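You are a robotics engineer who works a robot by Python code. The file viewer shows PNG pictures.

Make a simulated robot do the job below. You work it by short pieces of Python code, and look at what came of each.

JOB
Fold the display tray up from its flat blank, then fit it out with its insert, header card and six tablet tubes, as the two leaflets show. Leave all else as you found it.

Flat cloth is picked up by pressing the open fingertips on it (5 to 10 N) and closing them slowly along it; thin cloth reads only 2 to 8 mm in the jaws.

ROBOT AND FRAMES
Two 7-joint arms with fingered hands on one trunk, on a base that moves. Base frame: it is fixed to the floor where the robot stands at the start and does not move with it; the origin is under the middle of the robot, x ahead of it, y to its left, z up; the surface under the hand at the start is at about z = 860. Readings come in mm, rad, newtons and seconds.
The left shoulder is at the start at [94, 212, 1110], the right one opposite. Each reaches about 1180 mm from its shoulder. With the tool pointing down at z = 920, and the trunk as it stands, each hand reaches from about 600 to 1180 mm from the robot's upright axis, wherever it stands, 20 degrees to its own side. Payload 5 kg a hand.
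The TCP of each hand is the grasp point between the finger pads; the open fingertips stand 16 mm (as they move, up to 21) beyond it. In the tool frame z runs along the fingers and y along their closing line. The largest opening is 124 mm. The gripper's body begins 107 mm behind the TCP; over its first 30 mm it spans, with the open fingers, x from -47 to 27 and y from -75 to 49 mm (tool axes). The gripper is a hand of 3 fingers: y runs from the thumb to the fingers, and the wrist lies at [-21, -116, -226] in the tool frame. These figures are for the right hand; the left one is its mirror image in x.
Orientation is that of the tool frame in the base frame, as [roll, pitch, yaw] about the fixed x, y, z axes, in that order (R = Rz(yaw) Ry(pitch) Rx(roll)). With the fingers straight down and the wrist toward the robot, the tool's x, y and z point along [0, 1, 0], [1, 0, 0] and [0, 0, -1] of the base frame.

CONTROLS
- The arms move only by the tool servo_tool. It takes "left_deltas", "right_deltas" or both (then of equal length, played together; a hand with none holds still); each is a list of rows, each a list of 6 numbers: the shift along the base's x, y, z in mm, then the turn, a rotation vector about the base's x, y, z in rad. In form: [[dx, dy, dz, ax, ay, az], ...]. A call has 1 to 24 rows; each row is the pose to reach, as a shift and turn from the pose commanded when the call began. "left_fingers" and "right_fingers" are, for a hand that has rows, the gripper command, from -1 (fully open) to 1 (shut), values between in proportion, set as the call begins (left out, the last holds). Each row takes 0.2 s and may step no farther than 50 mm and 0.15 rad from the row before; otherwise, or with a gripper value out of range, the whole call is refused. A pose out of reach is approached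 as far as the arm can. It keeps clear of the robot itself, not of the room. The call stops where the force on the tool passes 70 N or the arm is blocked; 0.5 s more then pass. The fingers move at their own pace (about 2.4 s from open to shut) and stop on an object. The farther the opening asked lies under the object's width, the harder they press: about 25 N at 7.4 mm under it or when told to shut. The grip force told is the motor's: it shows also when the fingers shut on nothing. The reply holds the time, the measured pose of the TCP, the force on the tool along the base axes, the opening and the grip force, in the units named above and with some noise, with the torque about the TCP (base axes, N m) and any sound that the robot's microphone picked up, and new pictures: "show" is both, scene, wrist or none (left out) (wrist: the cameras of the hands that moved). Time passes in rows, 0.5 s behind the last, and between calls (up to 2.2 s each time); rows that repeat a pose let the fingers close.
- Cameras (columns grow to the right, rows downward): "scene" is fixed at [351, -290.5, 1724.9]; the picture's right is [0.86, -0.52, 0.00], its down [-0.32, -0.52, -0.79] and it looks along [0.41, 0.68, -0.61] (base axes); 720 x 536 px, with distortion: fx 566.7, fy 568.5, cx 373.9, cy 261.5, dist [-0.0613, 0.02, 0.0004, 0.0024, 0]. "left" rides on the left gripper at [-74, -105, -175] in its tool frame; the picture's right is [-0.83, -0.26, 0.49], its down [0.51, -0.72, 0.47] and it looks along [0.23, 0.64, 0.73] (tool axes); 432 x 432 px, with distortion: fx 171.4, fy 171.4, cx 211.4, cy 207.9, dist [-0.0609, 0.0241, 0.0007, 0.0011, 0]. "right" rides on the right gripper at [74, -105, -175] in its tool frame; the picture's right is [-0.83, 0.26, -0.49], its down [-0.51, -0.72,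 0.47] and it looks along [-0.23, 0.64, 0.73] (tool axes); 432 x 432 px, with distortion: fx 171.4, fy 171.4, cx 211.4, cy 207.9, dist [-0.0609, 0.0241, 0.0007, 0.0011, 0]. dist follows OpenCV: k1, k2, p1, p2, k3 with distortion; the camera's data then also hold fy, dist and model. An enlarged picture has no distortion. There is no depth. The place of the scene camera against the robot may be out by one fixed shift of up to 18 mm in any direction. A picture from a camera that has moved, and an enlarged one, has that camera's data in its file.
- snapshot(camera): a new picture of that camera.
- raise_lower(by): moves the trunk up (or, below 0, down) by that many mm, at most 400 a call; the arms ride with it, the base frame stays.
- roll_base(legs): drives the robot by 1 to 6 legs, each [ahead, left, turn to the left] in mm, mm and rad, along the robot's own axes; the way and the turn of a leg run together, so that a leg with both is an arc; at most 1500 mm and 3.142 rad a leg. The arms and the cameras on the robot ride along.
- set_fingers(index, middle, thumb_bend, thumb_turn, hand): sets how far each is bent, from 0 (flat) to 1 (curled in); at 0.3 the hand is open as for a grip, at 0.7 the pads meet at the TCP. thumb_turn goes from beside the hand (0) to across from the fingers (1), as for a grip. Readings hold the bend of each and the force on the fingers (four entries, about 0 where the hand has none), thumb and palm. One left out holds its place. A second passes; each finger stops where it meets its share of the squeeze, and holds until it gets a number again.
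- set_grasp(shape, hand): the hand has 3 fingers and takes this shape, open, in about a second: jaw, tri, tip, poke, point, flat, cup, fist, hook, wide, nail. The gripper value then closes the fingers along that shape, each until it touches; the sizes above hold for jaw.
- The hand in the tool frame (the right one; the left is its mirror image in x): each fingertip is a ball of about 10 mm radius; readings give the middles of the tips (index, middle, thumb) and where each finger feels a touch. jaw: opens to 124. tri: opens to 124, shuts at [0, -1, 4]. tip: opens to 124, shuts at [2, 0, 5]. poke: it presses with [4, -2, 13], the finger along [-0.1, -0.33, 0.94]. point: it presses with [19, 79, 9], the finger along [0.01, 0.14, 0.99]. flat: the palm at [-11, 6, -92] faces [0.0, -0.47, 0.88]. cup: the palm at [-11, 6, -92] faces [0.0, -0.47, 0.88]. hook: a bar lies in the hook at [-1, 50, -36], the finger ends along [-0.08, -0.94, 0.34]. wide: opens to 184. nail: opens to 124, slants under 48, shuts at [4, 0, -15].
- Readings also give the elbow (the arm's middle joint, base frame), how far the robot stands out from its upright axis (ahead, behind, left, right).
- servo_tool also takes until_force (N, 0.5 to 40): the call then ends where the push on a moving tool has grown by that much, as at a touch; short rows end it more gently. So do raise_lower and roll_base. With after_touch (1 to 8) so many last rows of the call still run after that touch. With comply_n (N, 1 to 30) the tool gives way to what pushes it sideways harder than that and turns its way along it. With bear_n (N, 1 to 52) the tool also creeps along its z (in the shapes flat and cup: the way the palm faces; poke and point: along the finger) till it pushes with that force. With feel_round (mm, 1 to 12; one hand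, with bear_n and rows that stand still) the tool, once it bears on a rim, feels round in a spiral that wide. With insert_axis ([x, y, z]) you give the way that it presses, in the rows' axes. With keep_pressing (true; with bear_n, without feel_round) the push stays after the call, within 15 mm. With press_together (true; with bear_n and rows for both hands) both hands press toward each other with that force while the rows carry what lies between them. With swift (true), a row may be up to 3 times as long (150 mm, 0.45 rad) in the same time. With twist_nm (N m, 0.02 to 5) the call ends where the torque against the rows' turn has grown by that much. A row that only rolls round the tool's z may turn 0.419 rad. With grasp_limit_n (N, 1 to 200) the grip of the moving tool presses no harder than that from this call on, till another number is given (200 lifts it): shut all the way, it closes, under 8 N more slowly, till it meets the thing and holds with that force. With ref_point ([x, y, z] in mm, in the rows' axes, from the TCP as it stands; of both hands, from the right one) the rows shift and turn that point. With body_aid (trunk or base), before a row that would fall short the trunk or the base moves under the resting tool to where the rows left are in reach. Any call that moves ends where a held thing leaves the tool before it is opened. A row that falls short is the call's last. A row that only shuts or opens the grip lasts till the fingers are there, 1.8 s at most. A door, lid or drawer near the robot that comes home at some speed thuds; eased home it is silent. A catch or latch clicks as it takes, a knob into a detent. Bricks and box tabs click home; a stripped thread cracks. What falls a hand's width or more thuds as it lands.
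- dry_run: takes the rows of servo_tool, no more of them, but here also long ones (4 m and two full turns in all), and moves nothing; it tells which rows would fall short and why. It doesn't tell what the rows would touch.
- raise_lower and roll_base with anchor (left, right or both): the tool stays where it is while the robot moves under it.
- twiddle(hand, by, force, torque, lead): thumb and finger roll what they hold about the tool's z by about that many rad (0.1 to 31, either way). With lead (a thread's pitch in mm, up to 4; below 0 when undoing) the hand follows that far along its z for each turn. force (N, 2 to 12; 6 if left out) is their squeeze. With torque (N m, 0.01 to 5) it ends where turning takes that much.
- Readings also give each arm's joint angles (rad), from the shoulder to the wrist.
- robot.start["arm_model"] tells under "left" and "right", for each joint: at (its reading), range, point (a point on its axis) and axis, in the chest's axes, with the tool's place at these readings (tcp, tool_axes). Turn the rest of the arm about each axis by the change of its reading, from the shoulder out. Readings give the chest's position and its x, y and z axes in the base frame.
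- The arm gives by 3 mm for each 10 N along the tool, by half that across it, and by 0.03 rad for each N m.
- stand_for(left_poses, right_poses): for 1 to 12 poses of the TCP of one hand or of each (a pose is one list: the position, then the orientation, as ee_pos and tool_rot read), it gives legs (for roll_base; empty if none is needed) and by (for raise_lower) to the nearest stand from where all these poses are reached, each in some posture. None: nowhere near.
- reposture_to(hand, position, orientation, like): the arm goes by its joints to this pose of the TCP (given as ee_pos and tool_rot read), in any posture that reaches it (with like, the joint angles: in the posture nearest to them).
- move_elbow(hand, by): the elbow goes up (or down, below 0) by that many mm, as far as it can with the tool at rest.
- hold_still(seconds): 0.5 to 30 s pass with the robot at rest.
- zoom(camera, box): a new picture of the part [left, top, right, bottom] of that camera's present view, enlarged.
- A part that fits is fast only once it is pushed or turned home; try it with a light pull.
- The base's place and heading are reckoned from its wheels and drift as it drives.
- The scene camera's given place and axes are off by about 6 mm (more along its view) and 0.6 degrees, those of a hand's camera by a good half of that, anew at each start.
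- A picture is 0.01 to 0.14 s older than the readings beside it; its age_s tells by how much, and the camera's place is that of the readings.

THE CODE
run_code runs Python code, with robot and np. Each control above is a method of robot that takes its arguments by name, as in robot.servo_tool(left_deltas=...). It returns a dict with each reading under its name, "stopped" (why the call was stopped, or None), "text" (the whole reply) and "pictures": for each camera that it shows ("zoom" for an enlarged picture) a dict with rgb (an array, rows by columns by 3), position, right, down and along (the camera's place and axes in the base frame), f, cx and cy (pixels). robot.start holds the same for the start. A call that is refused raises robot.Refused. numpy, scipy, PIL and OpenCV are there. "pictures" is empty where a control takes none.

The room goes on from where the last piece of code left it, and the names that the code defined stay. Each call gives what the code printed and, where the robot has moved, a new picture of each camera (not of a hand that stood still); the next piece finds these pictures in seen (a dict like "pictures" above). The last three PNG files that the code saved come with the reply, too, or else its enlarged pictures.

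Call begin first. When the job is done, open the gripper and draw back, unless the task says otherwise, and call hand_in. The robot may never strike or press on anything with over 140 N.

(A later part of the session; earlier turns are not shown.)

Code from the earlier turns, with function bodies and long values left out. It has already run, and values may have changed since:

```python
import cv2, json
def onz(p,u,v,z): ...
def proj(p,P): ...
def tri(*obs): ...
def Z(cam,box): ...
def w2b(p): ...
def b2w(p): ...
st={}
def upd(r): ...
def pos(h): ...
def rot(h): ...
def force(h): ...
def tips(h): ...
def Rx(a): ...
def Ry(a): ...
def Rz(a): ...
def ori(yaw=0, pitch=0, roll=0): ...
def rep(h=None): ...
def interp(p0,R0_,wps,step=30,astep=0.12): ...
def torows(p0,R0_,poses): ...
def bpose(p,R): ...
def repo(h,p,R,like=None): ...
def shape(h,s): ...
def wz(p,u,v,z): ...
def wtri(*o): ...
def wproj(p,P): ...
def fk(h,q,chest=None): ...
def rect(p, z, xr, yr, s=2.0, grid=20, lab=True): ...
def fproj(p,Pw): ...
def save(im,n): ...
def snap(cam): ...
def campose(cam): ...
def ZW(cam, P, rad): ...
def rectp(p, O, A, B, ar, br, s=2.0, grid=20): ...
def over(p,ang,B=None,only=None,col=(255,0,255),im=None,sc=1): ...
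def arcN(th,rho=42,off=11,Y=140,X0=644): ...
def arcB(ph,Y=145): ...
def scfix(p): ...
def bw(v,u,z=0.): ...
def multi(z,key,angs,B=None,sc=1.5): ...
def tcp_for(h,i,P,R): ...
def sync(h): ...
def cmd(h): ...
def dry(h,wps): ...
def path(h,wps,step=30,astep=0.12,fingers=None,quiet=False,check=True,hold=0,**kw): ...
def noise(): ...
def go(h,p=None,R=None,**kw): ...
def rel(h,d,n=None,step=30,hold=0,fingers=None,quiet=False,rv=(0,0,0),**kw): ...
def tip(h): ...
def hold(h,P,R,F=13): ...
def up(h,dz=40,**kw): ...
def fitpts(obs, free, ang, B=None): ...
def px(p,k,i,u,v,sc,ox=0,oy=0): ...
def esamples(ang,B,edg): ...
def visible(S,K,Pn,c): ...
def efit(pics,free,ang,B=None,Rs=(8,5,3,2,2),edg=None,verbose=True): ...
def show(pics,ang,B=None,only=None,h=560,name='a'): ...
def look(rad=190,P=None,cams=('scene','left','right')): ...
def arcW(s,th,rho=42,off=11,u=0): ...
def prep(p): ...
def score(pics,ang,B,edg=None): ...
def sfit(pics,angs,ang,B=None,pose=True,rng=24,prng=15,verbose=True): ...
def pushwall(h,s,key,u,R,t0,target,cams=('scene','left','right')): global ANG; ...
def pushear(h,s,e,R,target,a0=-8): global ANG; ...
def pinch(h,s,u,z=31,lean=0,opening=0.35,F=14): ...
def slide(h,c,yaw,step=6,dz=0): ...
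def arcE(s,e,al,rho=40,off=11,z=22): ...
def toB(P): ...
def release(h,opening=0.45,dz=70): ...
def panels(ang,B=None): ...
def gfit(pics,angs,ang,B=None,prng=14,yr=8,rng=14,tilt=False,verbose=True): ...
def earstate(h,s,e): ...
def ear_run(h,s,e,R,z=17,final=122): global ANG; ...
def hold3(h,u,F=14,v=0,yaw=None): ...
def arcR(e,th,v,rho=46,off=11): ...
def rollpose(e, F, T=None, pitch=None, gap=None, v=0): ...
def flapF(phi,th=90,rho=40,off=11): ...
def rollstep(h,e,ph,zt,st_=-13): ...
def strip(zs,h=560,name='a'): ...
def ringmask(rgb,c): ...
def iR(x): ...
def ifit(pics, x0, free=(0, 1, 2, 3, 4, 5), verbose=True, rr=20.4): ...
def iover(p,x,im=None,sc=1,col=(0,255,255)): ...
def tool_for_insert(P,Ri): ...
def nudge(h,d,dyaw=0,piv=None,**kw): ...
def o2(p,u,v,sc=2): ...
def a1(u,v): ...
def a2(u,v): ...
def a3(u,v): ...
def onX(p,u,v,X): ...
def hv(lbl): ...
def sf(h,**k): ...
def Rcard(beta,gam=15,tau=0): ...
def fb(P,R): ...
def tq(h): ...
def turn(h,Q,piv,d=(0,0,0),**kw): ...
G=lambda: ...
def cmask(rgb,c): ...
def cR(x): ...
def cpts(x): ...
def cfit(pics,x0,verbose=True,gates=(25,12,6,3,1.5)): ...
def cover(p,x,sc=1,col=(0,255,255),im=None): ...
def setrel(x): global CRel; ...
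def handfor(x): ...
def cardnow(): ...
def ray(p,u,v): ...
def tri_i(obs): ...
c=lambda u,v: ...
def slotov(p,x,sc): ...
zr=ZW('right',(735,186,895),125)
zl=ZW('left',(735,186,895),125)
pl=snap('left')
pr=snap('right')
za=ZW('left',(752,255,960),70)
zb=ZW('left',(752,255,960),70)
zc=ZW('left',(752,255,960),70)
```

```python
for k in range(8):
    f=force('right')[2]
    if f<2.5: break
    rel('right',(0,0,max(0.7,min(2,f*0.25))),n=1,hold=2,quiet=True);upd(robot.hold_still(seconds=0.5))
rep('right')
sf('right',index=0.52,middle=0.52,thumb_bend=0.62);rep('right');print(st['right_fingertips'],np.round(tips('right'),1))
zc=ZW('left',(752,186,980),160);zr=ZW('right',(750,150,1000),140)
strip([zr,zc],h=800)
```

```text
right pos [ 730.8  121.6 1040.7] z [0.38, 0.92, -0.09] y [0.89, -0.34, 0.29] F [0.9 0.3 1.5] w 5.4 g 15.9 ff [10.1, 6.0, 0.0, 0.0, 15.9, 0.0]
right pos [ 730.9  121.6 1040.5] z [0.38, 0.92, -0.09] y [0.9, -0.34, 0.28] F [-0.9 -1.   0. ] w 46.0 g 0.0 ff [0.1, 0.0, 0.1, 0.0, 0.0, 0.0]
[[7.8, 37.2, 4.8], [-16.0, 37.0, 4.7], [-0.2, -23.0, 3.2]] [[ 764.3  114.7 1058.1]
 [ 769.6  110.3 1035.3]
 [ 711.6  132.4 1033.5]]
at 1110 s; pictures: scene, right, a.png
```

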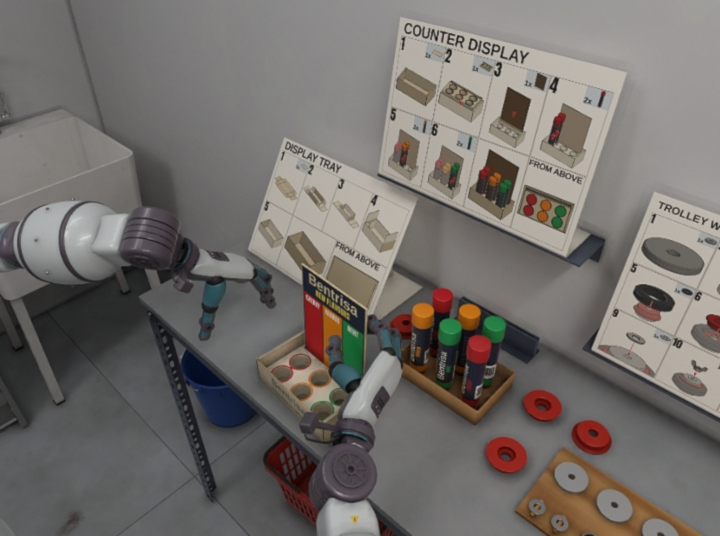

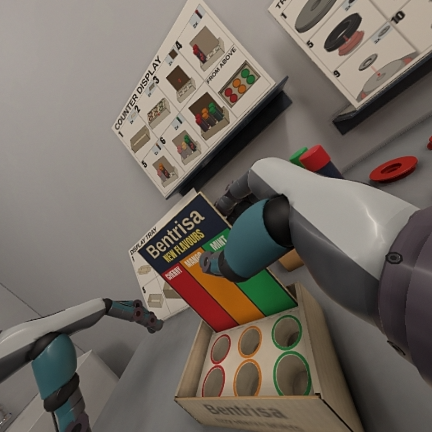

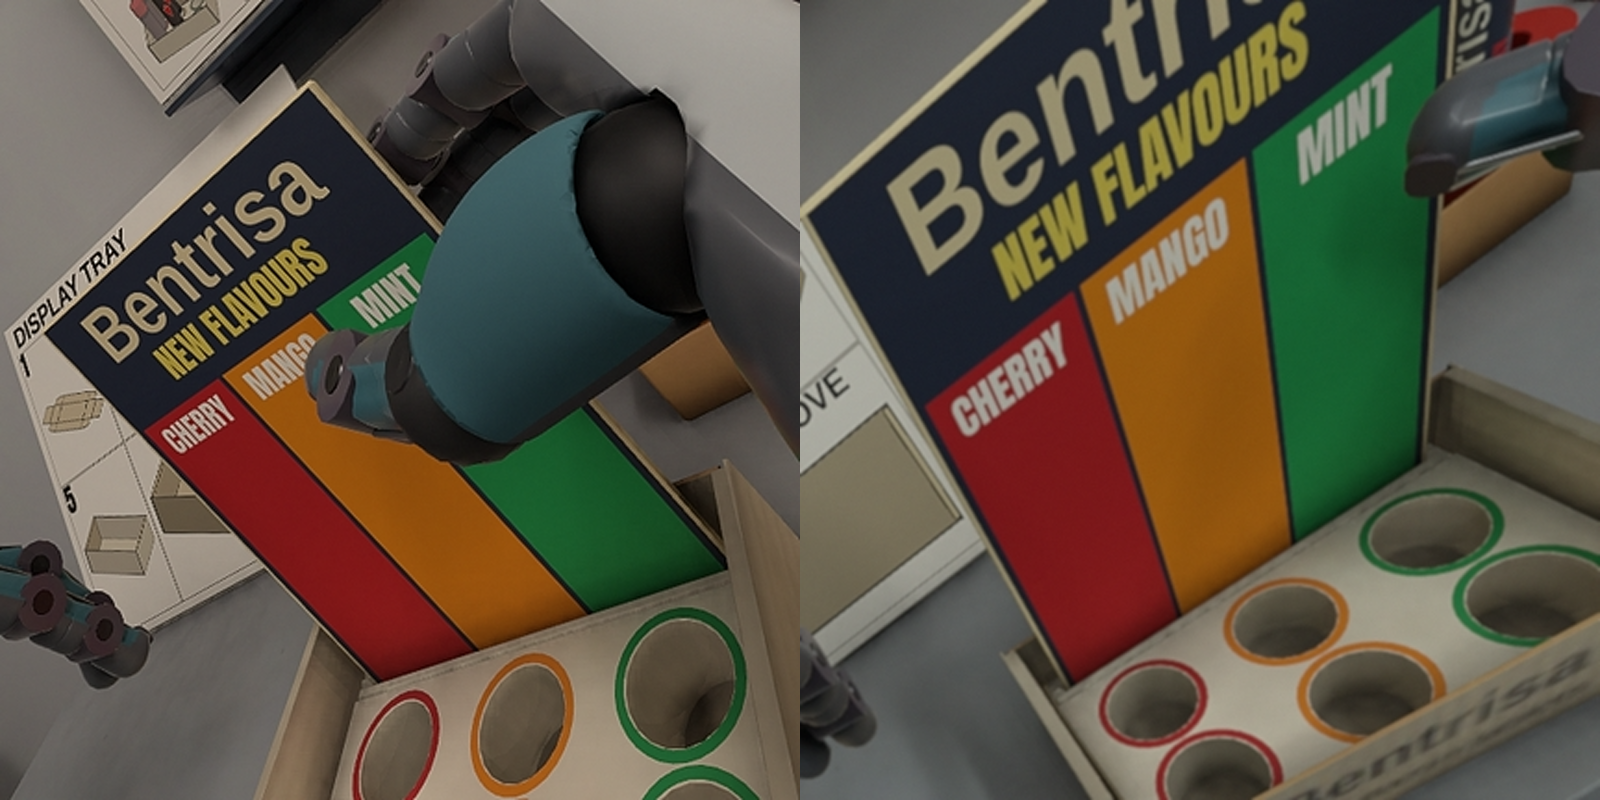

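```python
p,R=cmd('right')
path('right',[(p+[10,-3,0],R),(p+[8,-60,5],R),(p+[-10,-110,80],R),(p+[-20,-130,130],R)],step=14)
print(st['right_elbow'])
pl=snap('left');pr=snap('right');x3,n=cfit([pl],[752,186,870,-2.7,1,0]);x3,n=cfit([pr],[752,186,870,-2.7,1,0]);x3,n=cfit([pl,pr],[752,186,870,-2.7,1,0])
strip([{'rgb':cover(pr,x3,sc=2)},{'rgb':cover(pl,x3,sc=2)}],h=864)
```

```text
right pos [ 712.    -7.8 1171.3] z [0.38, 0.92, -0.09] y [0.9, -0.34, 0.28] F [-0.6 -0.5 -0.1] w 46.0 g 0.1 ff [0.0, 0.0, 0.0, 0.1, 0.1, 0.1]
[340.3, -403.1, 1068.5]
card [769.  180.3 862.2  -3.5   0.3  -1.5] inl 268 med 0.55
card [779.6 211.8 858.6  -1.9   1.1   2.4] inl 92 med 0.79
card [763.9 182.6 867.3  -1.6   0.8  -1.3] inl 268 med 0.52
at 1114 s; pictures: scene, right, a.png
```

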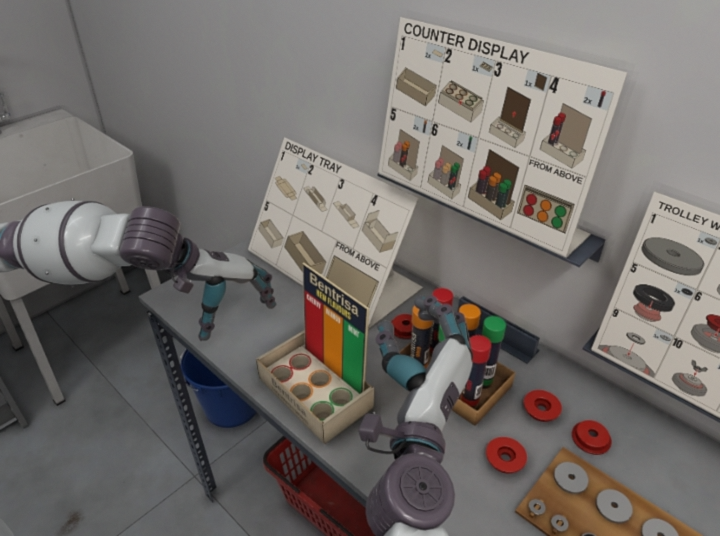

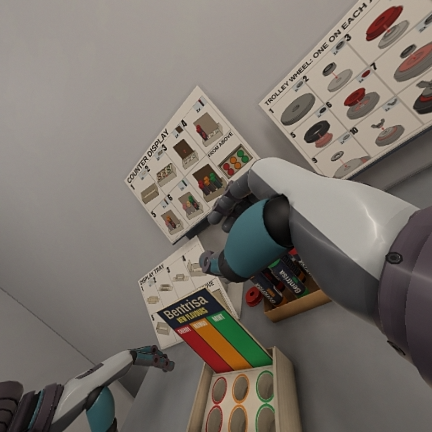

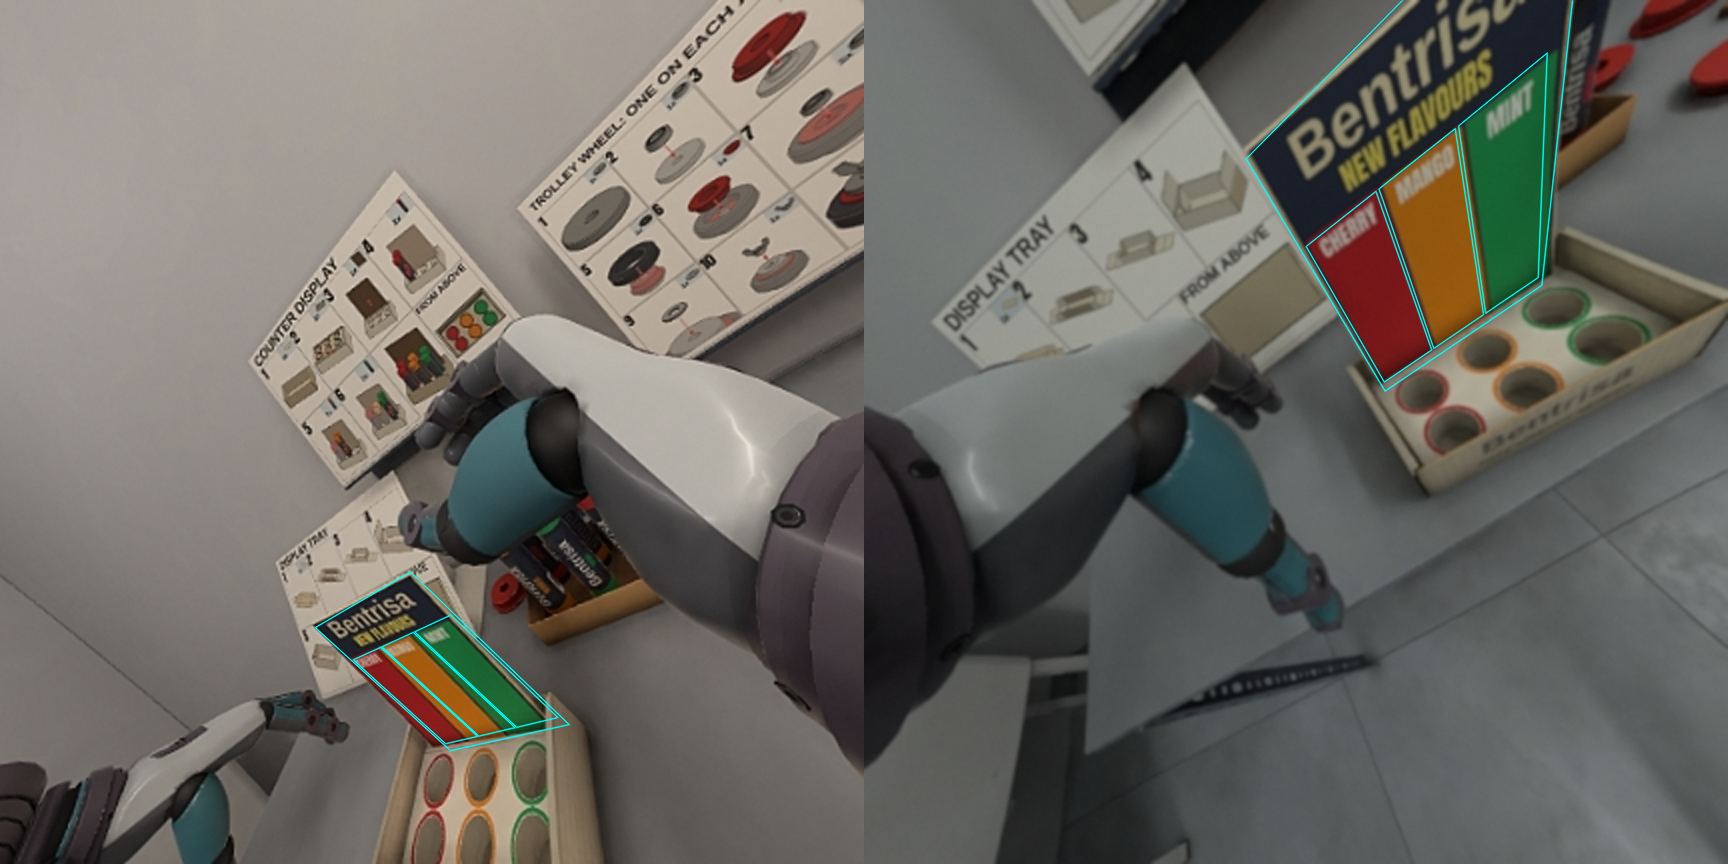

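```python
def Rg(yaw,tilt=20,pitch=0): return ori(yaw)@Ry(-tilt)@Rx(pitch)
print(np.round(Rg(90),2))
wp=[((730,-60,1200),cmd('right')[1]),((790,-60,1170),Rg(45))]
print(dry('right',wp))
path('right',wp,step=25,astep=0.1)
shape('right','tip')
rel('right',(0,0,0),n=6,fingers=0.24);print(st['right_fingertips'],st['right_elbow'],st['right_joint angles'])
xi=np.array([696.8,189.1,891.5,-2.7,0,0])
def hole(v,u,z): 
    q=xi[:3]+iR(xi)@np.array([v,u,0]);q[2]=z;return q
for nm,w in [('redfar',[((947,81,1060),Rg(45)),((947,81,1015),Rg(45)),((947,81,1100),Rg(45)),((930,81,1200),Rg(45)),((720,60,1200),Rg(70)),(hole(-60,60,1200),Rg(85)),(hole(22,60,1100),Rg(85)),(hole(22,60,1015),Rg(85))]),
             ('yaw105',[((720,60,1200),Rg(70)),(hole(-60,60,1200),Rg(105)),(hole(22,60,1100),Rg(105)),(hole(22,60,1015),Rg(105))]),
             ('rednear',[((890,-42,1060),Rg(45)),((890,-42,1015),Rg(45))])]:
    print(nm,dry('right',w))
```

```text
[[-0.9  0.   0.3]
 [ 0.   1.  -0. ]
 [-0.3  0.  -0.9]]
every row is in reach
right fingertips at the last pose, as now bent (base frame): [[788.0, 203.0, 1163.0], [808.0, 192.0, 1171.0], [765.0, 147.0, 1167.0]]
right pos [ 790.   -58.8 1170.3] z [0.23, -0.24, -0.94] y [0.71, 0.71, -0.0] F [ 0.5 -0.1  0.4] w 46.0 g 0.1 ff [0.0, 0.0, 0.1, 0.0, 0.1, 0.0]
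right pos [ 790.2  -60.  1169.8] z [0.23, -0.24, -0.94] y [0.71, 0.71, -0.0] F [-0.   0.2  0.2] w 46.2 g 0.1 ff [0.0, 0.1, 0.0, 0.1, 0.0, 0.0]
[[1.2, 32.8, 4.8], [-13.5, -3.8, -57.3], [-0.8, -34.4, 3.3]] [521.7, -267.5, 1180.4] [1.646, 0.85, -0.843, 1.929, 1.114, -1.464, -0.003]
redfar every row is in reach
right fingertips at the last pose, as now bent (base frame): [[616.0, 476.0, 1010.0], [616.0, 438.0, 1073.0], [631.0, 410.0, 1013.0]]
yaw105 every row is in reach
right fingertips at the last pose, as now bent (base frame): [[605.0, 472.0, 1010.0], [618.0, 436.0, 1073.0], [641.0, 415.0, 1013.0]]
rednear every row is in reach
right fingertips at the last pose, as now bent (base frame): [[882.0, 242.0, 1010.0], [858.0, 213.0, 1073.0], [851.0, 182.0, 1013.0]]
at 1124 s; pictures: scene, right
```

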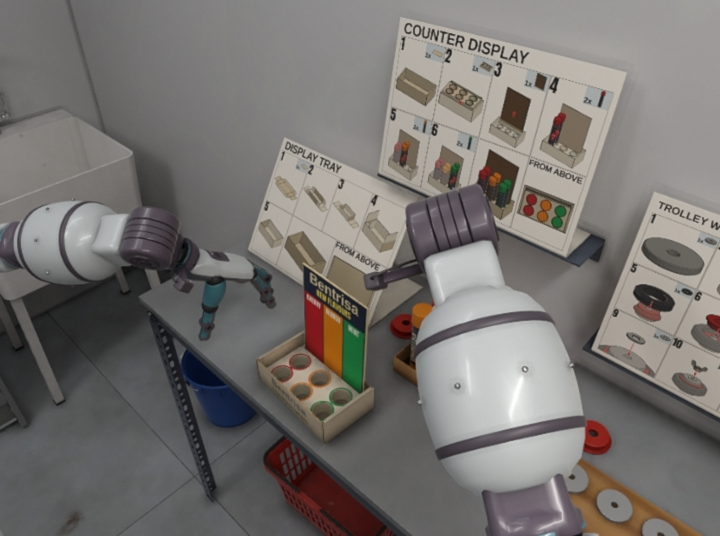

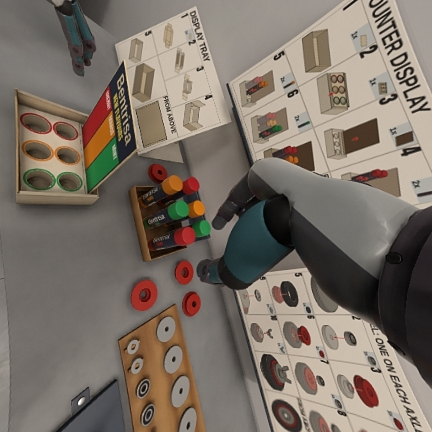

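```python
path('left',[((690,370,1070),ori(-15)),((790,330,1080),ori(-25))],step=25)
path('right',[((880,20,1140),Rg(40,15)),((947,81,1075),Rg(40,15))],step=20)
upd(robot.hold_still(seconds=0.5))
zr=ZW('right',(925,40,1024),100);zl=ZW('left',(935,50,1050),120)
strip([zr,zl],h=900);print(np.round(tips('right'),1))
```

```text
left pos [ 788.8  327.5 1081.6] z [-0.01, 0.0, -1.0] y [0.91, -0.42, -0.01] F [-0.7  0.1  0.1] w 121.4 g 0.2 ff [0.0, 0.1, 0.0, 0.1, 0.0, 0.1]
right pos [ 947.5   81.4 1074.8] z [0.16, -0.2, -0.97] y [0.76, 0.64, -0.0] F [ 0.3 -0.6  0.5] w 46.3 g 0.1 ff [0.0, 0.0, 0.0, 0.0, 0.0, 0.0]
[[ 972.9  102.8 1069.5]
 [ 944.    80.4 1133.4]
 [ 922.7   58.1 1071.6]]
at 1131 s; pictures: scene, right, left, a.png
```

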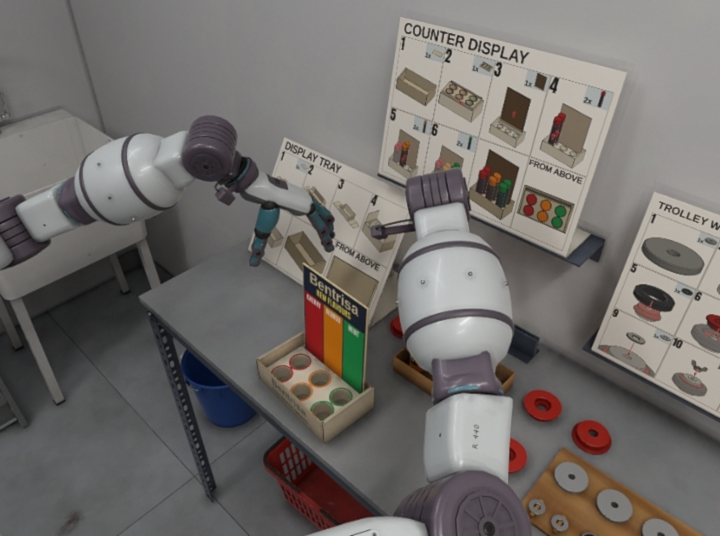

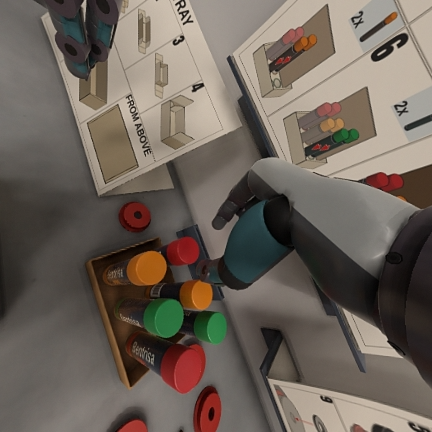

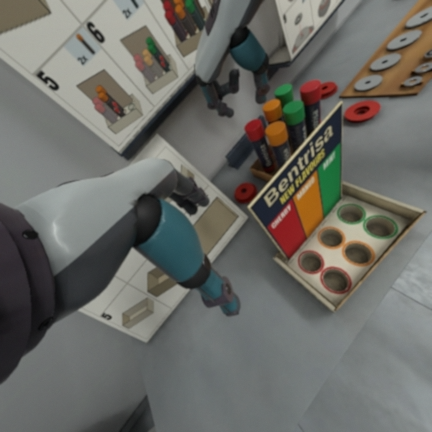

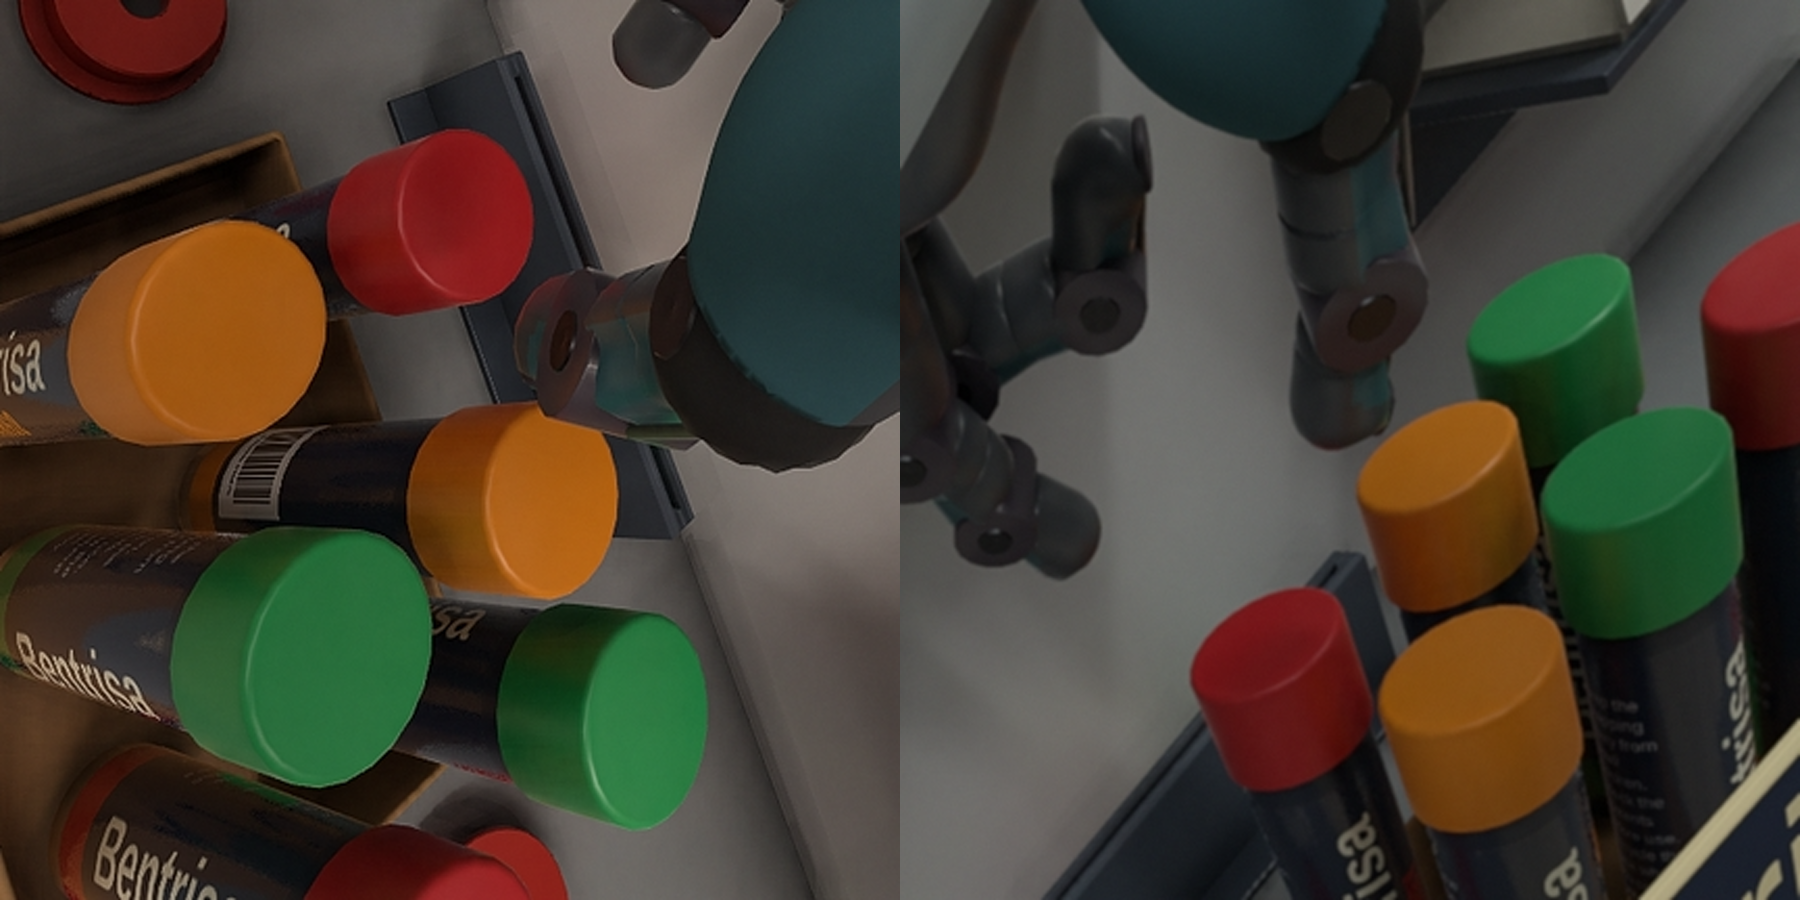

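```python
I0=np.zeros(6)
obs={'Rf':((467,216),(368,645)),'On':((228,330),(572,672)),'Of':((552,498),(537,464)),'Gn':((338,655),(738,478)),'Gf':((648,718),(648,312))}
CAP={}
for k,(a,b) in obs.items():
    q,e=tri_i([(zr,I0,*c(*a)),(zl,I0,*c(*b))]);CAP[k]=q;print(k,q,e)
def cyl(p,im,sc,top,axis=(0,0,1),r=18.5,hs=(0,28),col=(0,255,255)):
    top=np.array(top,float);ax=np.array(axis,float);ax/=np.linalg.norm(ax);e1=np.cross(ax,[0,1,0]);e1/=np.linalg.norm(e1);e2=np.cross(ax,e1);a=np.linspace(0,2*np.pi,40)
    for h in hs:
        v=top-ax*h+r*(np.cos(a)[:,None]*e1+np.sin(a)[:,None]*e2);uv=(fproj(p,v)+.5)*sc-.5
        cv2.polylines(im,[np.round(uv*16).astype(np.int32)],True,col,1,cv2.LINE_AA,4)
    return im
def big(p,n=900): return cv2.resize(p['rgb'],(n,int(round(n*p['rgb'].shape[0]/p['rgb'].shape[1]))),interpolation=cv2.INTER_CUBIC)
out=[]
for p in (zr,zl):
    im=big(p)
    for k,q in CAP.items():
        cyl(p,im,900/432,q,r=18);cyl(p,im,900/432,q,r=17,hs=(160,),col=(255,0,255))
    out.append({'rgb':im})
strip(out,h=900)
```

```text
Rf [ 947.9   81.7 1021.5] [0.8 0.8]
On [ 887.2   81.5 1021.7] [0.2 0.2]
Of [ 946.2   16.3 1019.3] [0.6 0.6]
Gn [ 889.3   18.3 1018.9] [0.3 0.3]
Gf [ 950.2  -35.7 1020.6] [0.5 0.5]
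at 1131 s; pictures: a.png
```

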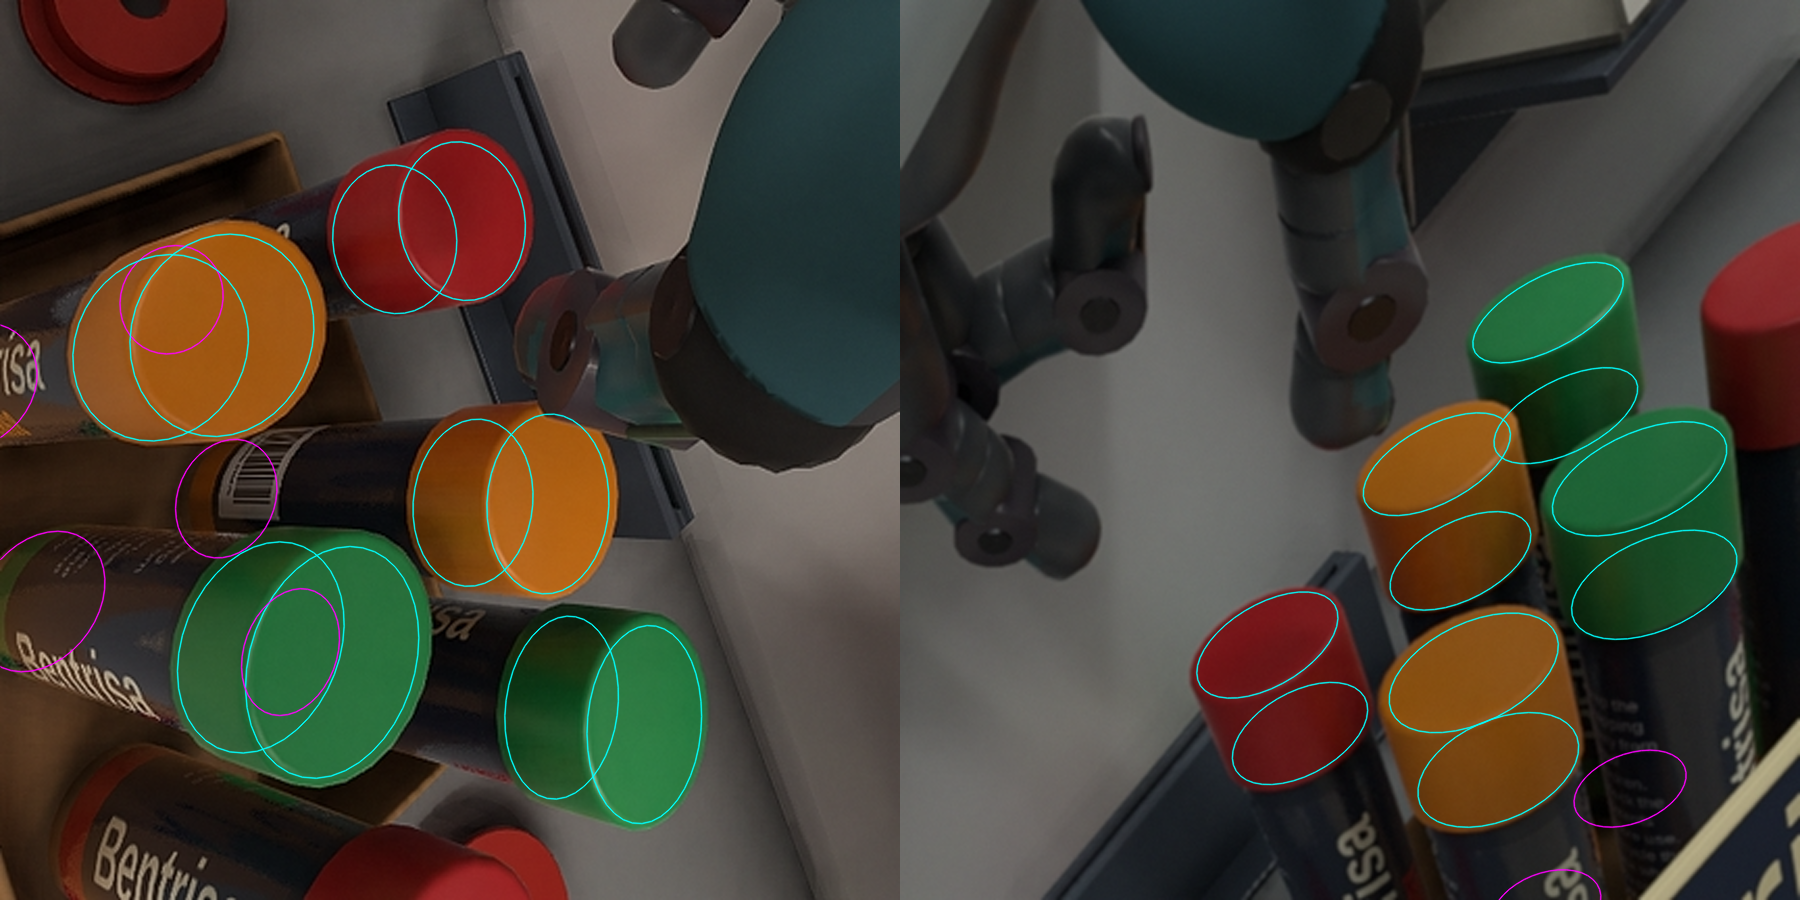

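```python
PC=np.array([0.2,-0.8,4.0])
def at(P,R): return (np.array(P,float)-R@PC,R)
Rp=Rg(47,15);cp=np.array([947.9,81.7,1021.5])
rel('right',(0,0,0),n=4,fingers=0.19,quiet=True);print(st['right_fingertips'])
path('right',[at(cp+[0,0,30],Rp)],step=15,quiet=True)
path('right',[at(cp+[0,0,-11],Rp)],step=5,until_force=1.5);print(st['stopped'])
upd(robot.hold_still(seconds=0.5))
zr=ZW('right',cp,65);zl=ZW('left',cp,75)
strip([zr,zl],h=900);print(np.round(tips('right'),1))
```

```text
[[0.7, 35.4, 5.2], [-13.5, -3.8, -57.3], [-0.4, -36.1, 3.4]]
right pos [ 949.4   82.8 1014.3] z [0.19, -0.18, -0.97] y [0.69, 0.73, -0.0] F [ 0.6 -0.1  1.1] w 50.5 g 0.0 ff [0.0, 0.0, 0.0, 0.1, 0.0, 0.0]
None
[[ 974.1  108.1 1008.7]
 [ 945.5   81.2 1072.7]
 [ 925.5   55.7 1010.7]]
at 1135 s; pictures: scene, right, a.png
```

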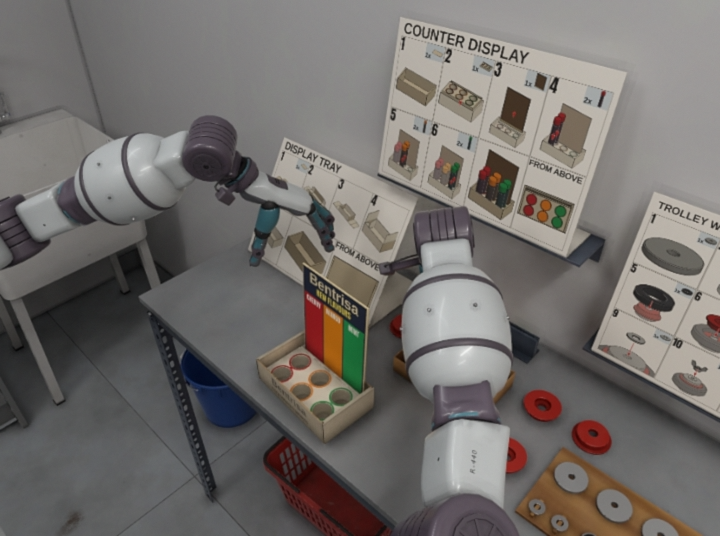

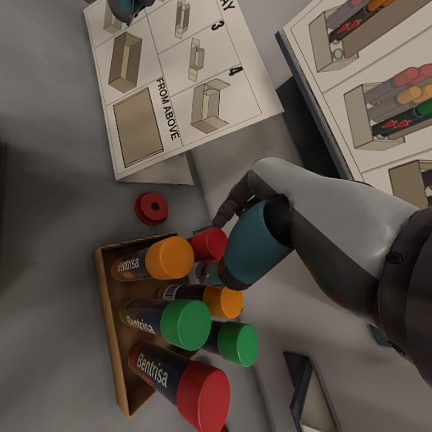

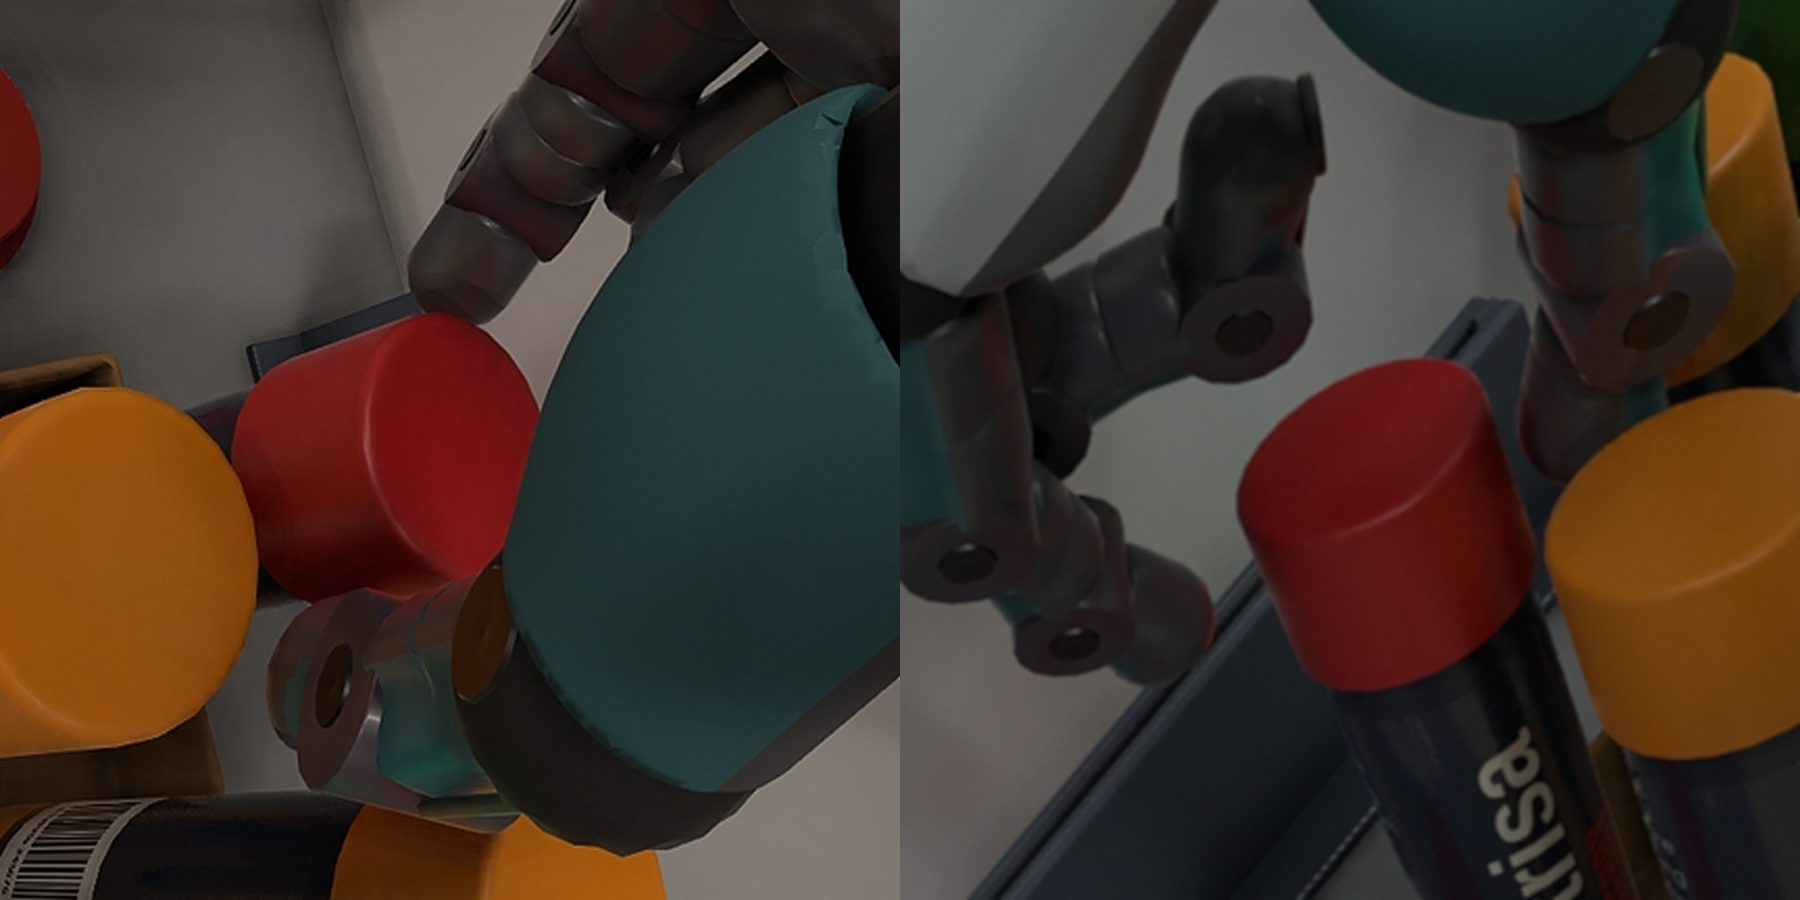

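```python
print('idx',tri_i([(zr,I0,*c(460,275)),(zl,I0,*c(265,627))]),'cap',tri_i([(zr,I0,*c(459,460)),(zl,I0,*c(462,452))]))
out=[]
for p in (zr,zl):
    im=big(p)
    for t in tips('right'):
        uv=(fproj(p,t[None])[0]+.5)*900/432-.5;d=np.linalg.norm(t-b2w(np.array(p['position'])))
        cv2.circle(im,tuple(int(x) for x in uv),int(10/d*p['f']*900/432),(0,255,255),1,cv2.LINE_AA)
    cyl(p,im,900/432,cp,r=19.3,hs=(1,27));out.append({'rgb':im})
strip(out,h=900)
```

```text
idx (array([ 975.5,  108.1, 1007.6]), array([1.6, 1.6])) cap (array([ 951. ,   79.4, 1019.3]), array([0.8, 0.8]))
at 1135 s; pictures: a.png
```

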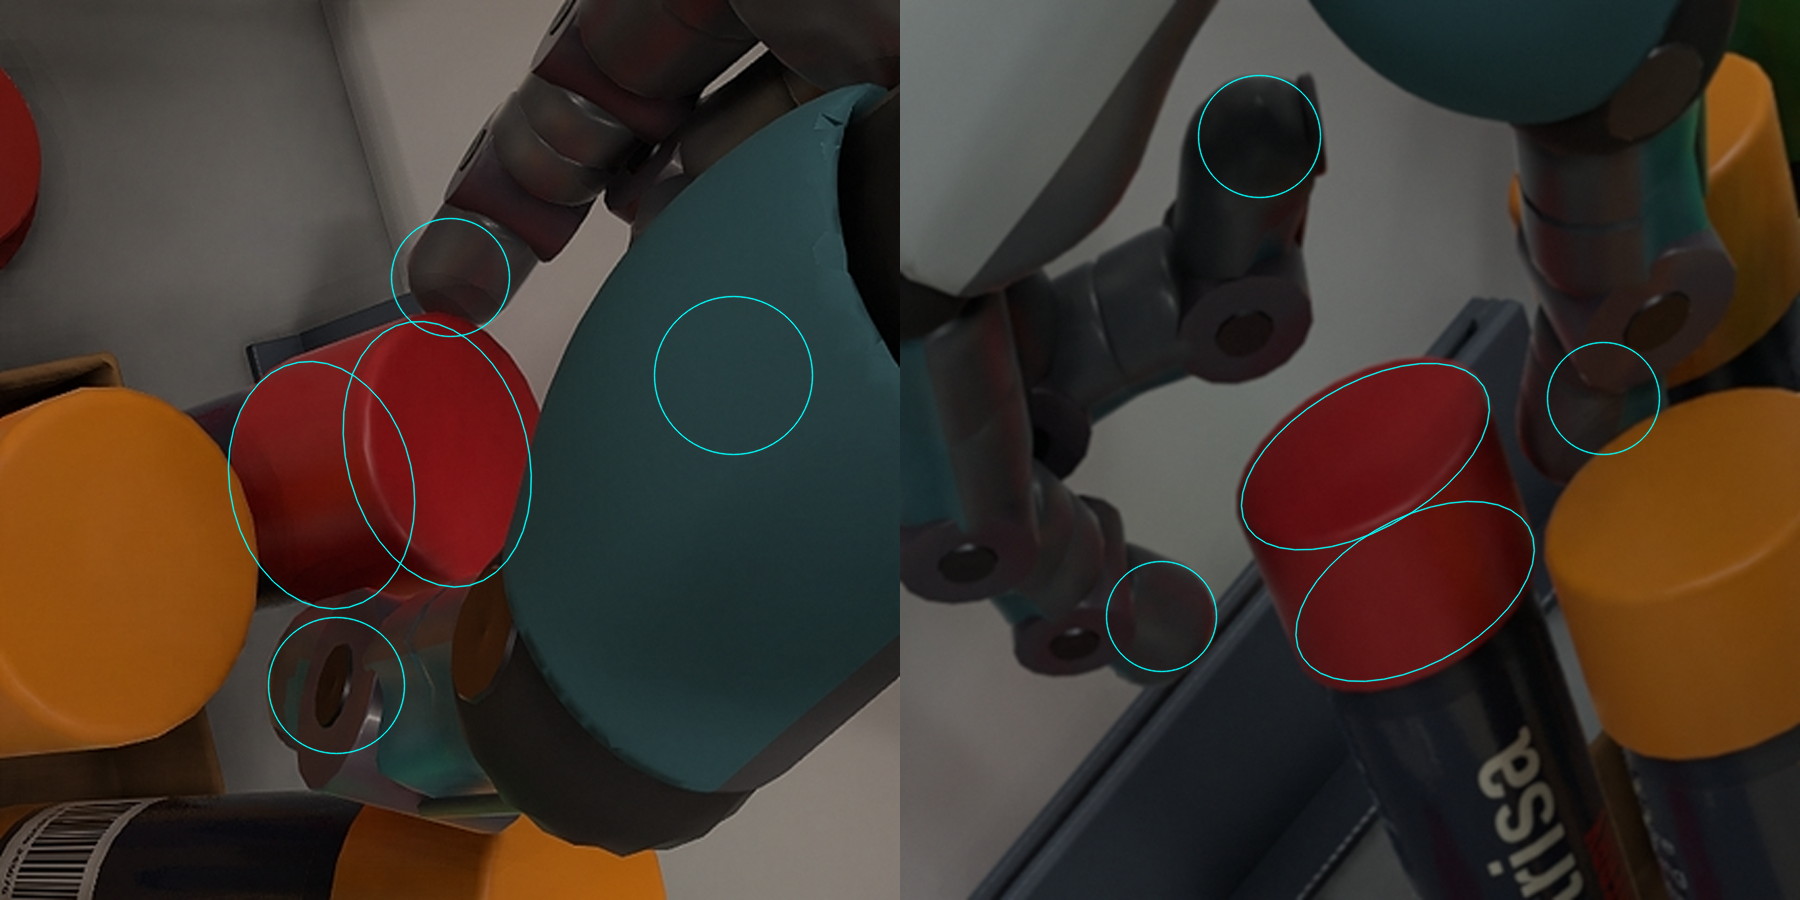

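```python
rel('right',(0,0,0),n=10,fingers=1.0,grasp_limit_n=10);print(st['right_fingertips'],st.get('right_touch'))
upd(robot.hold_still(seconds=0.6));rep('right')
rel('right',(0,0,20),n=5);upd(robot.hold_still(seconds=0.8));rep('right');print(st['right_fingertips'])
zr=ZW('right',cp+[0,0,-50],130);zl=ZW('left',cp+[0,0,0],90)
strip([zr,zl],h=900)
```

```text
right pos [ 949.3   82.7 1014.2] z [0.19, -0.18, -0.97] y [0.69, 0.73, -0.0] F [-0.1  0.3  1.1] w 32.9 g 10.1 ff [8.8, 0.0, 0.0, 0.1, 8.9, 0.0]
[[2.1, 25.8, 4.7], [-13.0, -2.4, -70.4], [0.8, -28.1, 3.7]] [[1.4, 20.4, 5.1], None, [1.8, -19.5, 3.7]]
right pos [ 949.3   82.7 1014.2] z [0.19, -0.18, -0.97] y [0.69, 0.73, -0.0] F [ 0.7 -0.6 -0.2] w 32.9 g 10.2 ff [8.9, 0.0, 0.0, 0.0, 8.9, 0.2]
right pos [ 947.9   82.4 1035.1] z [0.19, -0.18, -0.97] y [0.69, 0.73, -0.0] F [ 0.5  0.4 -0.9] w 33.4 g 9.5 ff [9.3, 0.1, 0.0, 0.1, 9.3, 0.0]
right pos [ 948.    82.3 1034.6] z [0.19, -0.18, -0.97] y [0.69, 0.73, -0.0] F [-0.1  0.4 -1.4] w 33.5 g 9.9 ff [9.3, 0.0, 0.0, 0.0, 9.3, 0.0]
[[2.1, 25.8, 4.7], [-13.0, -2.4, -70.4], [1.1, -27.3, 3.0]]
at 1141 s; pictures: scene, right, a.png
```

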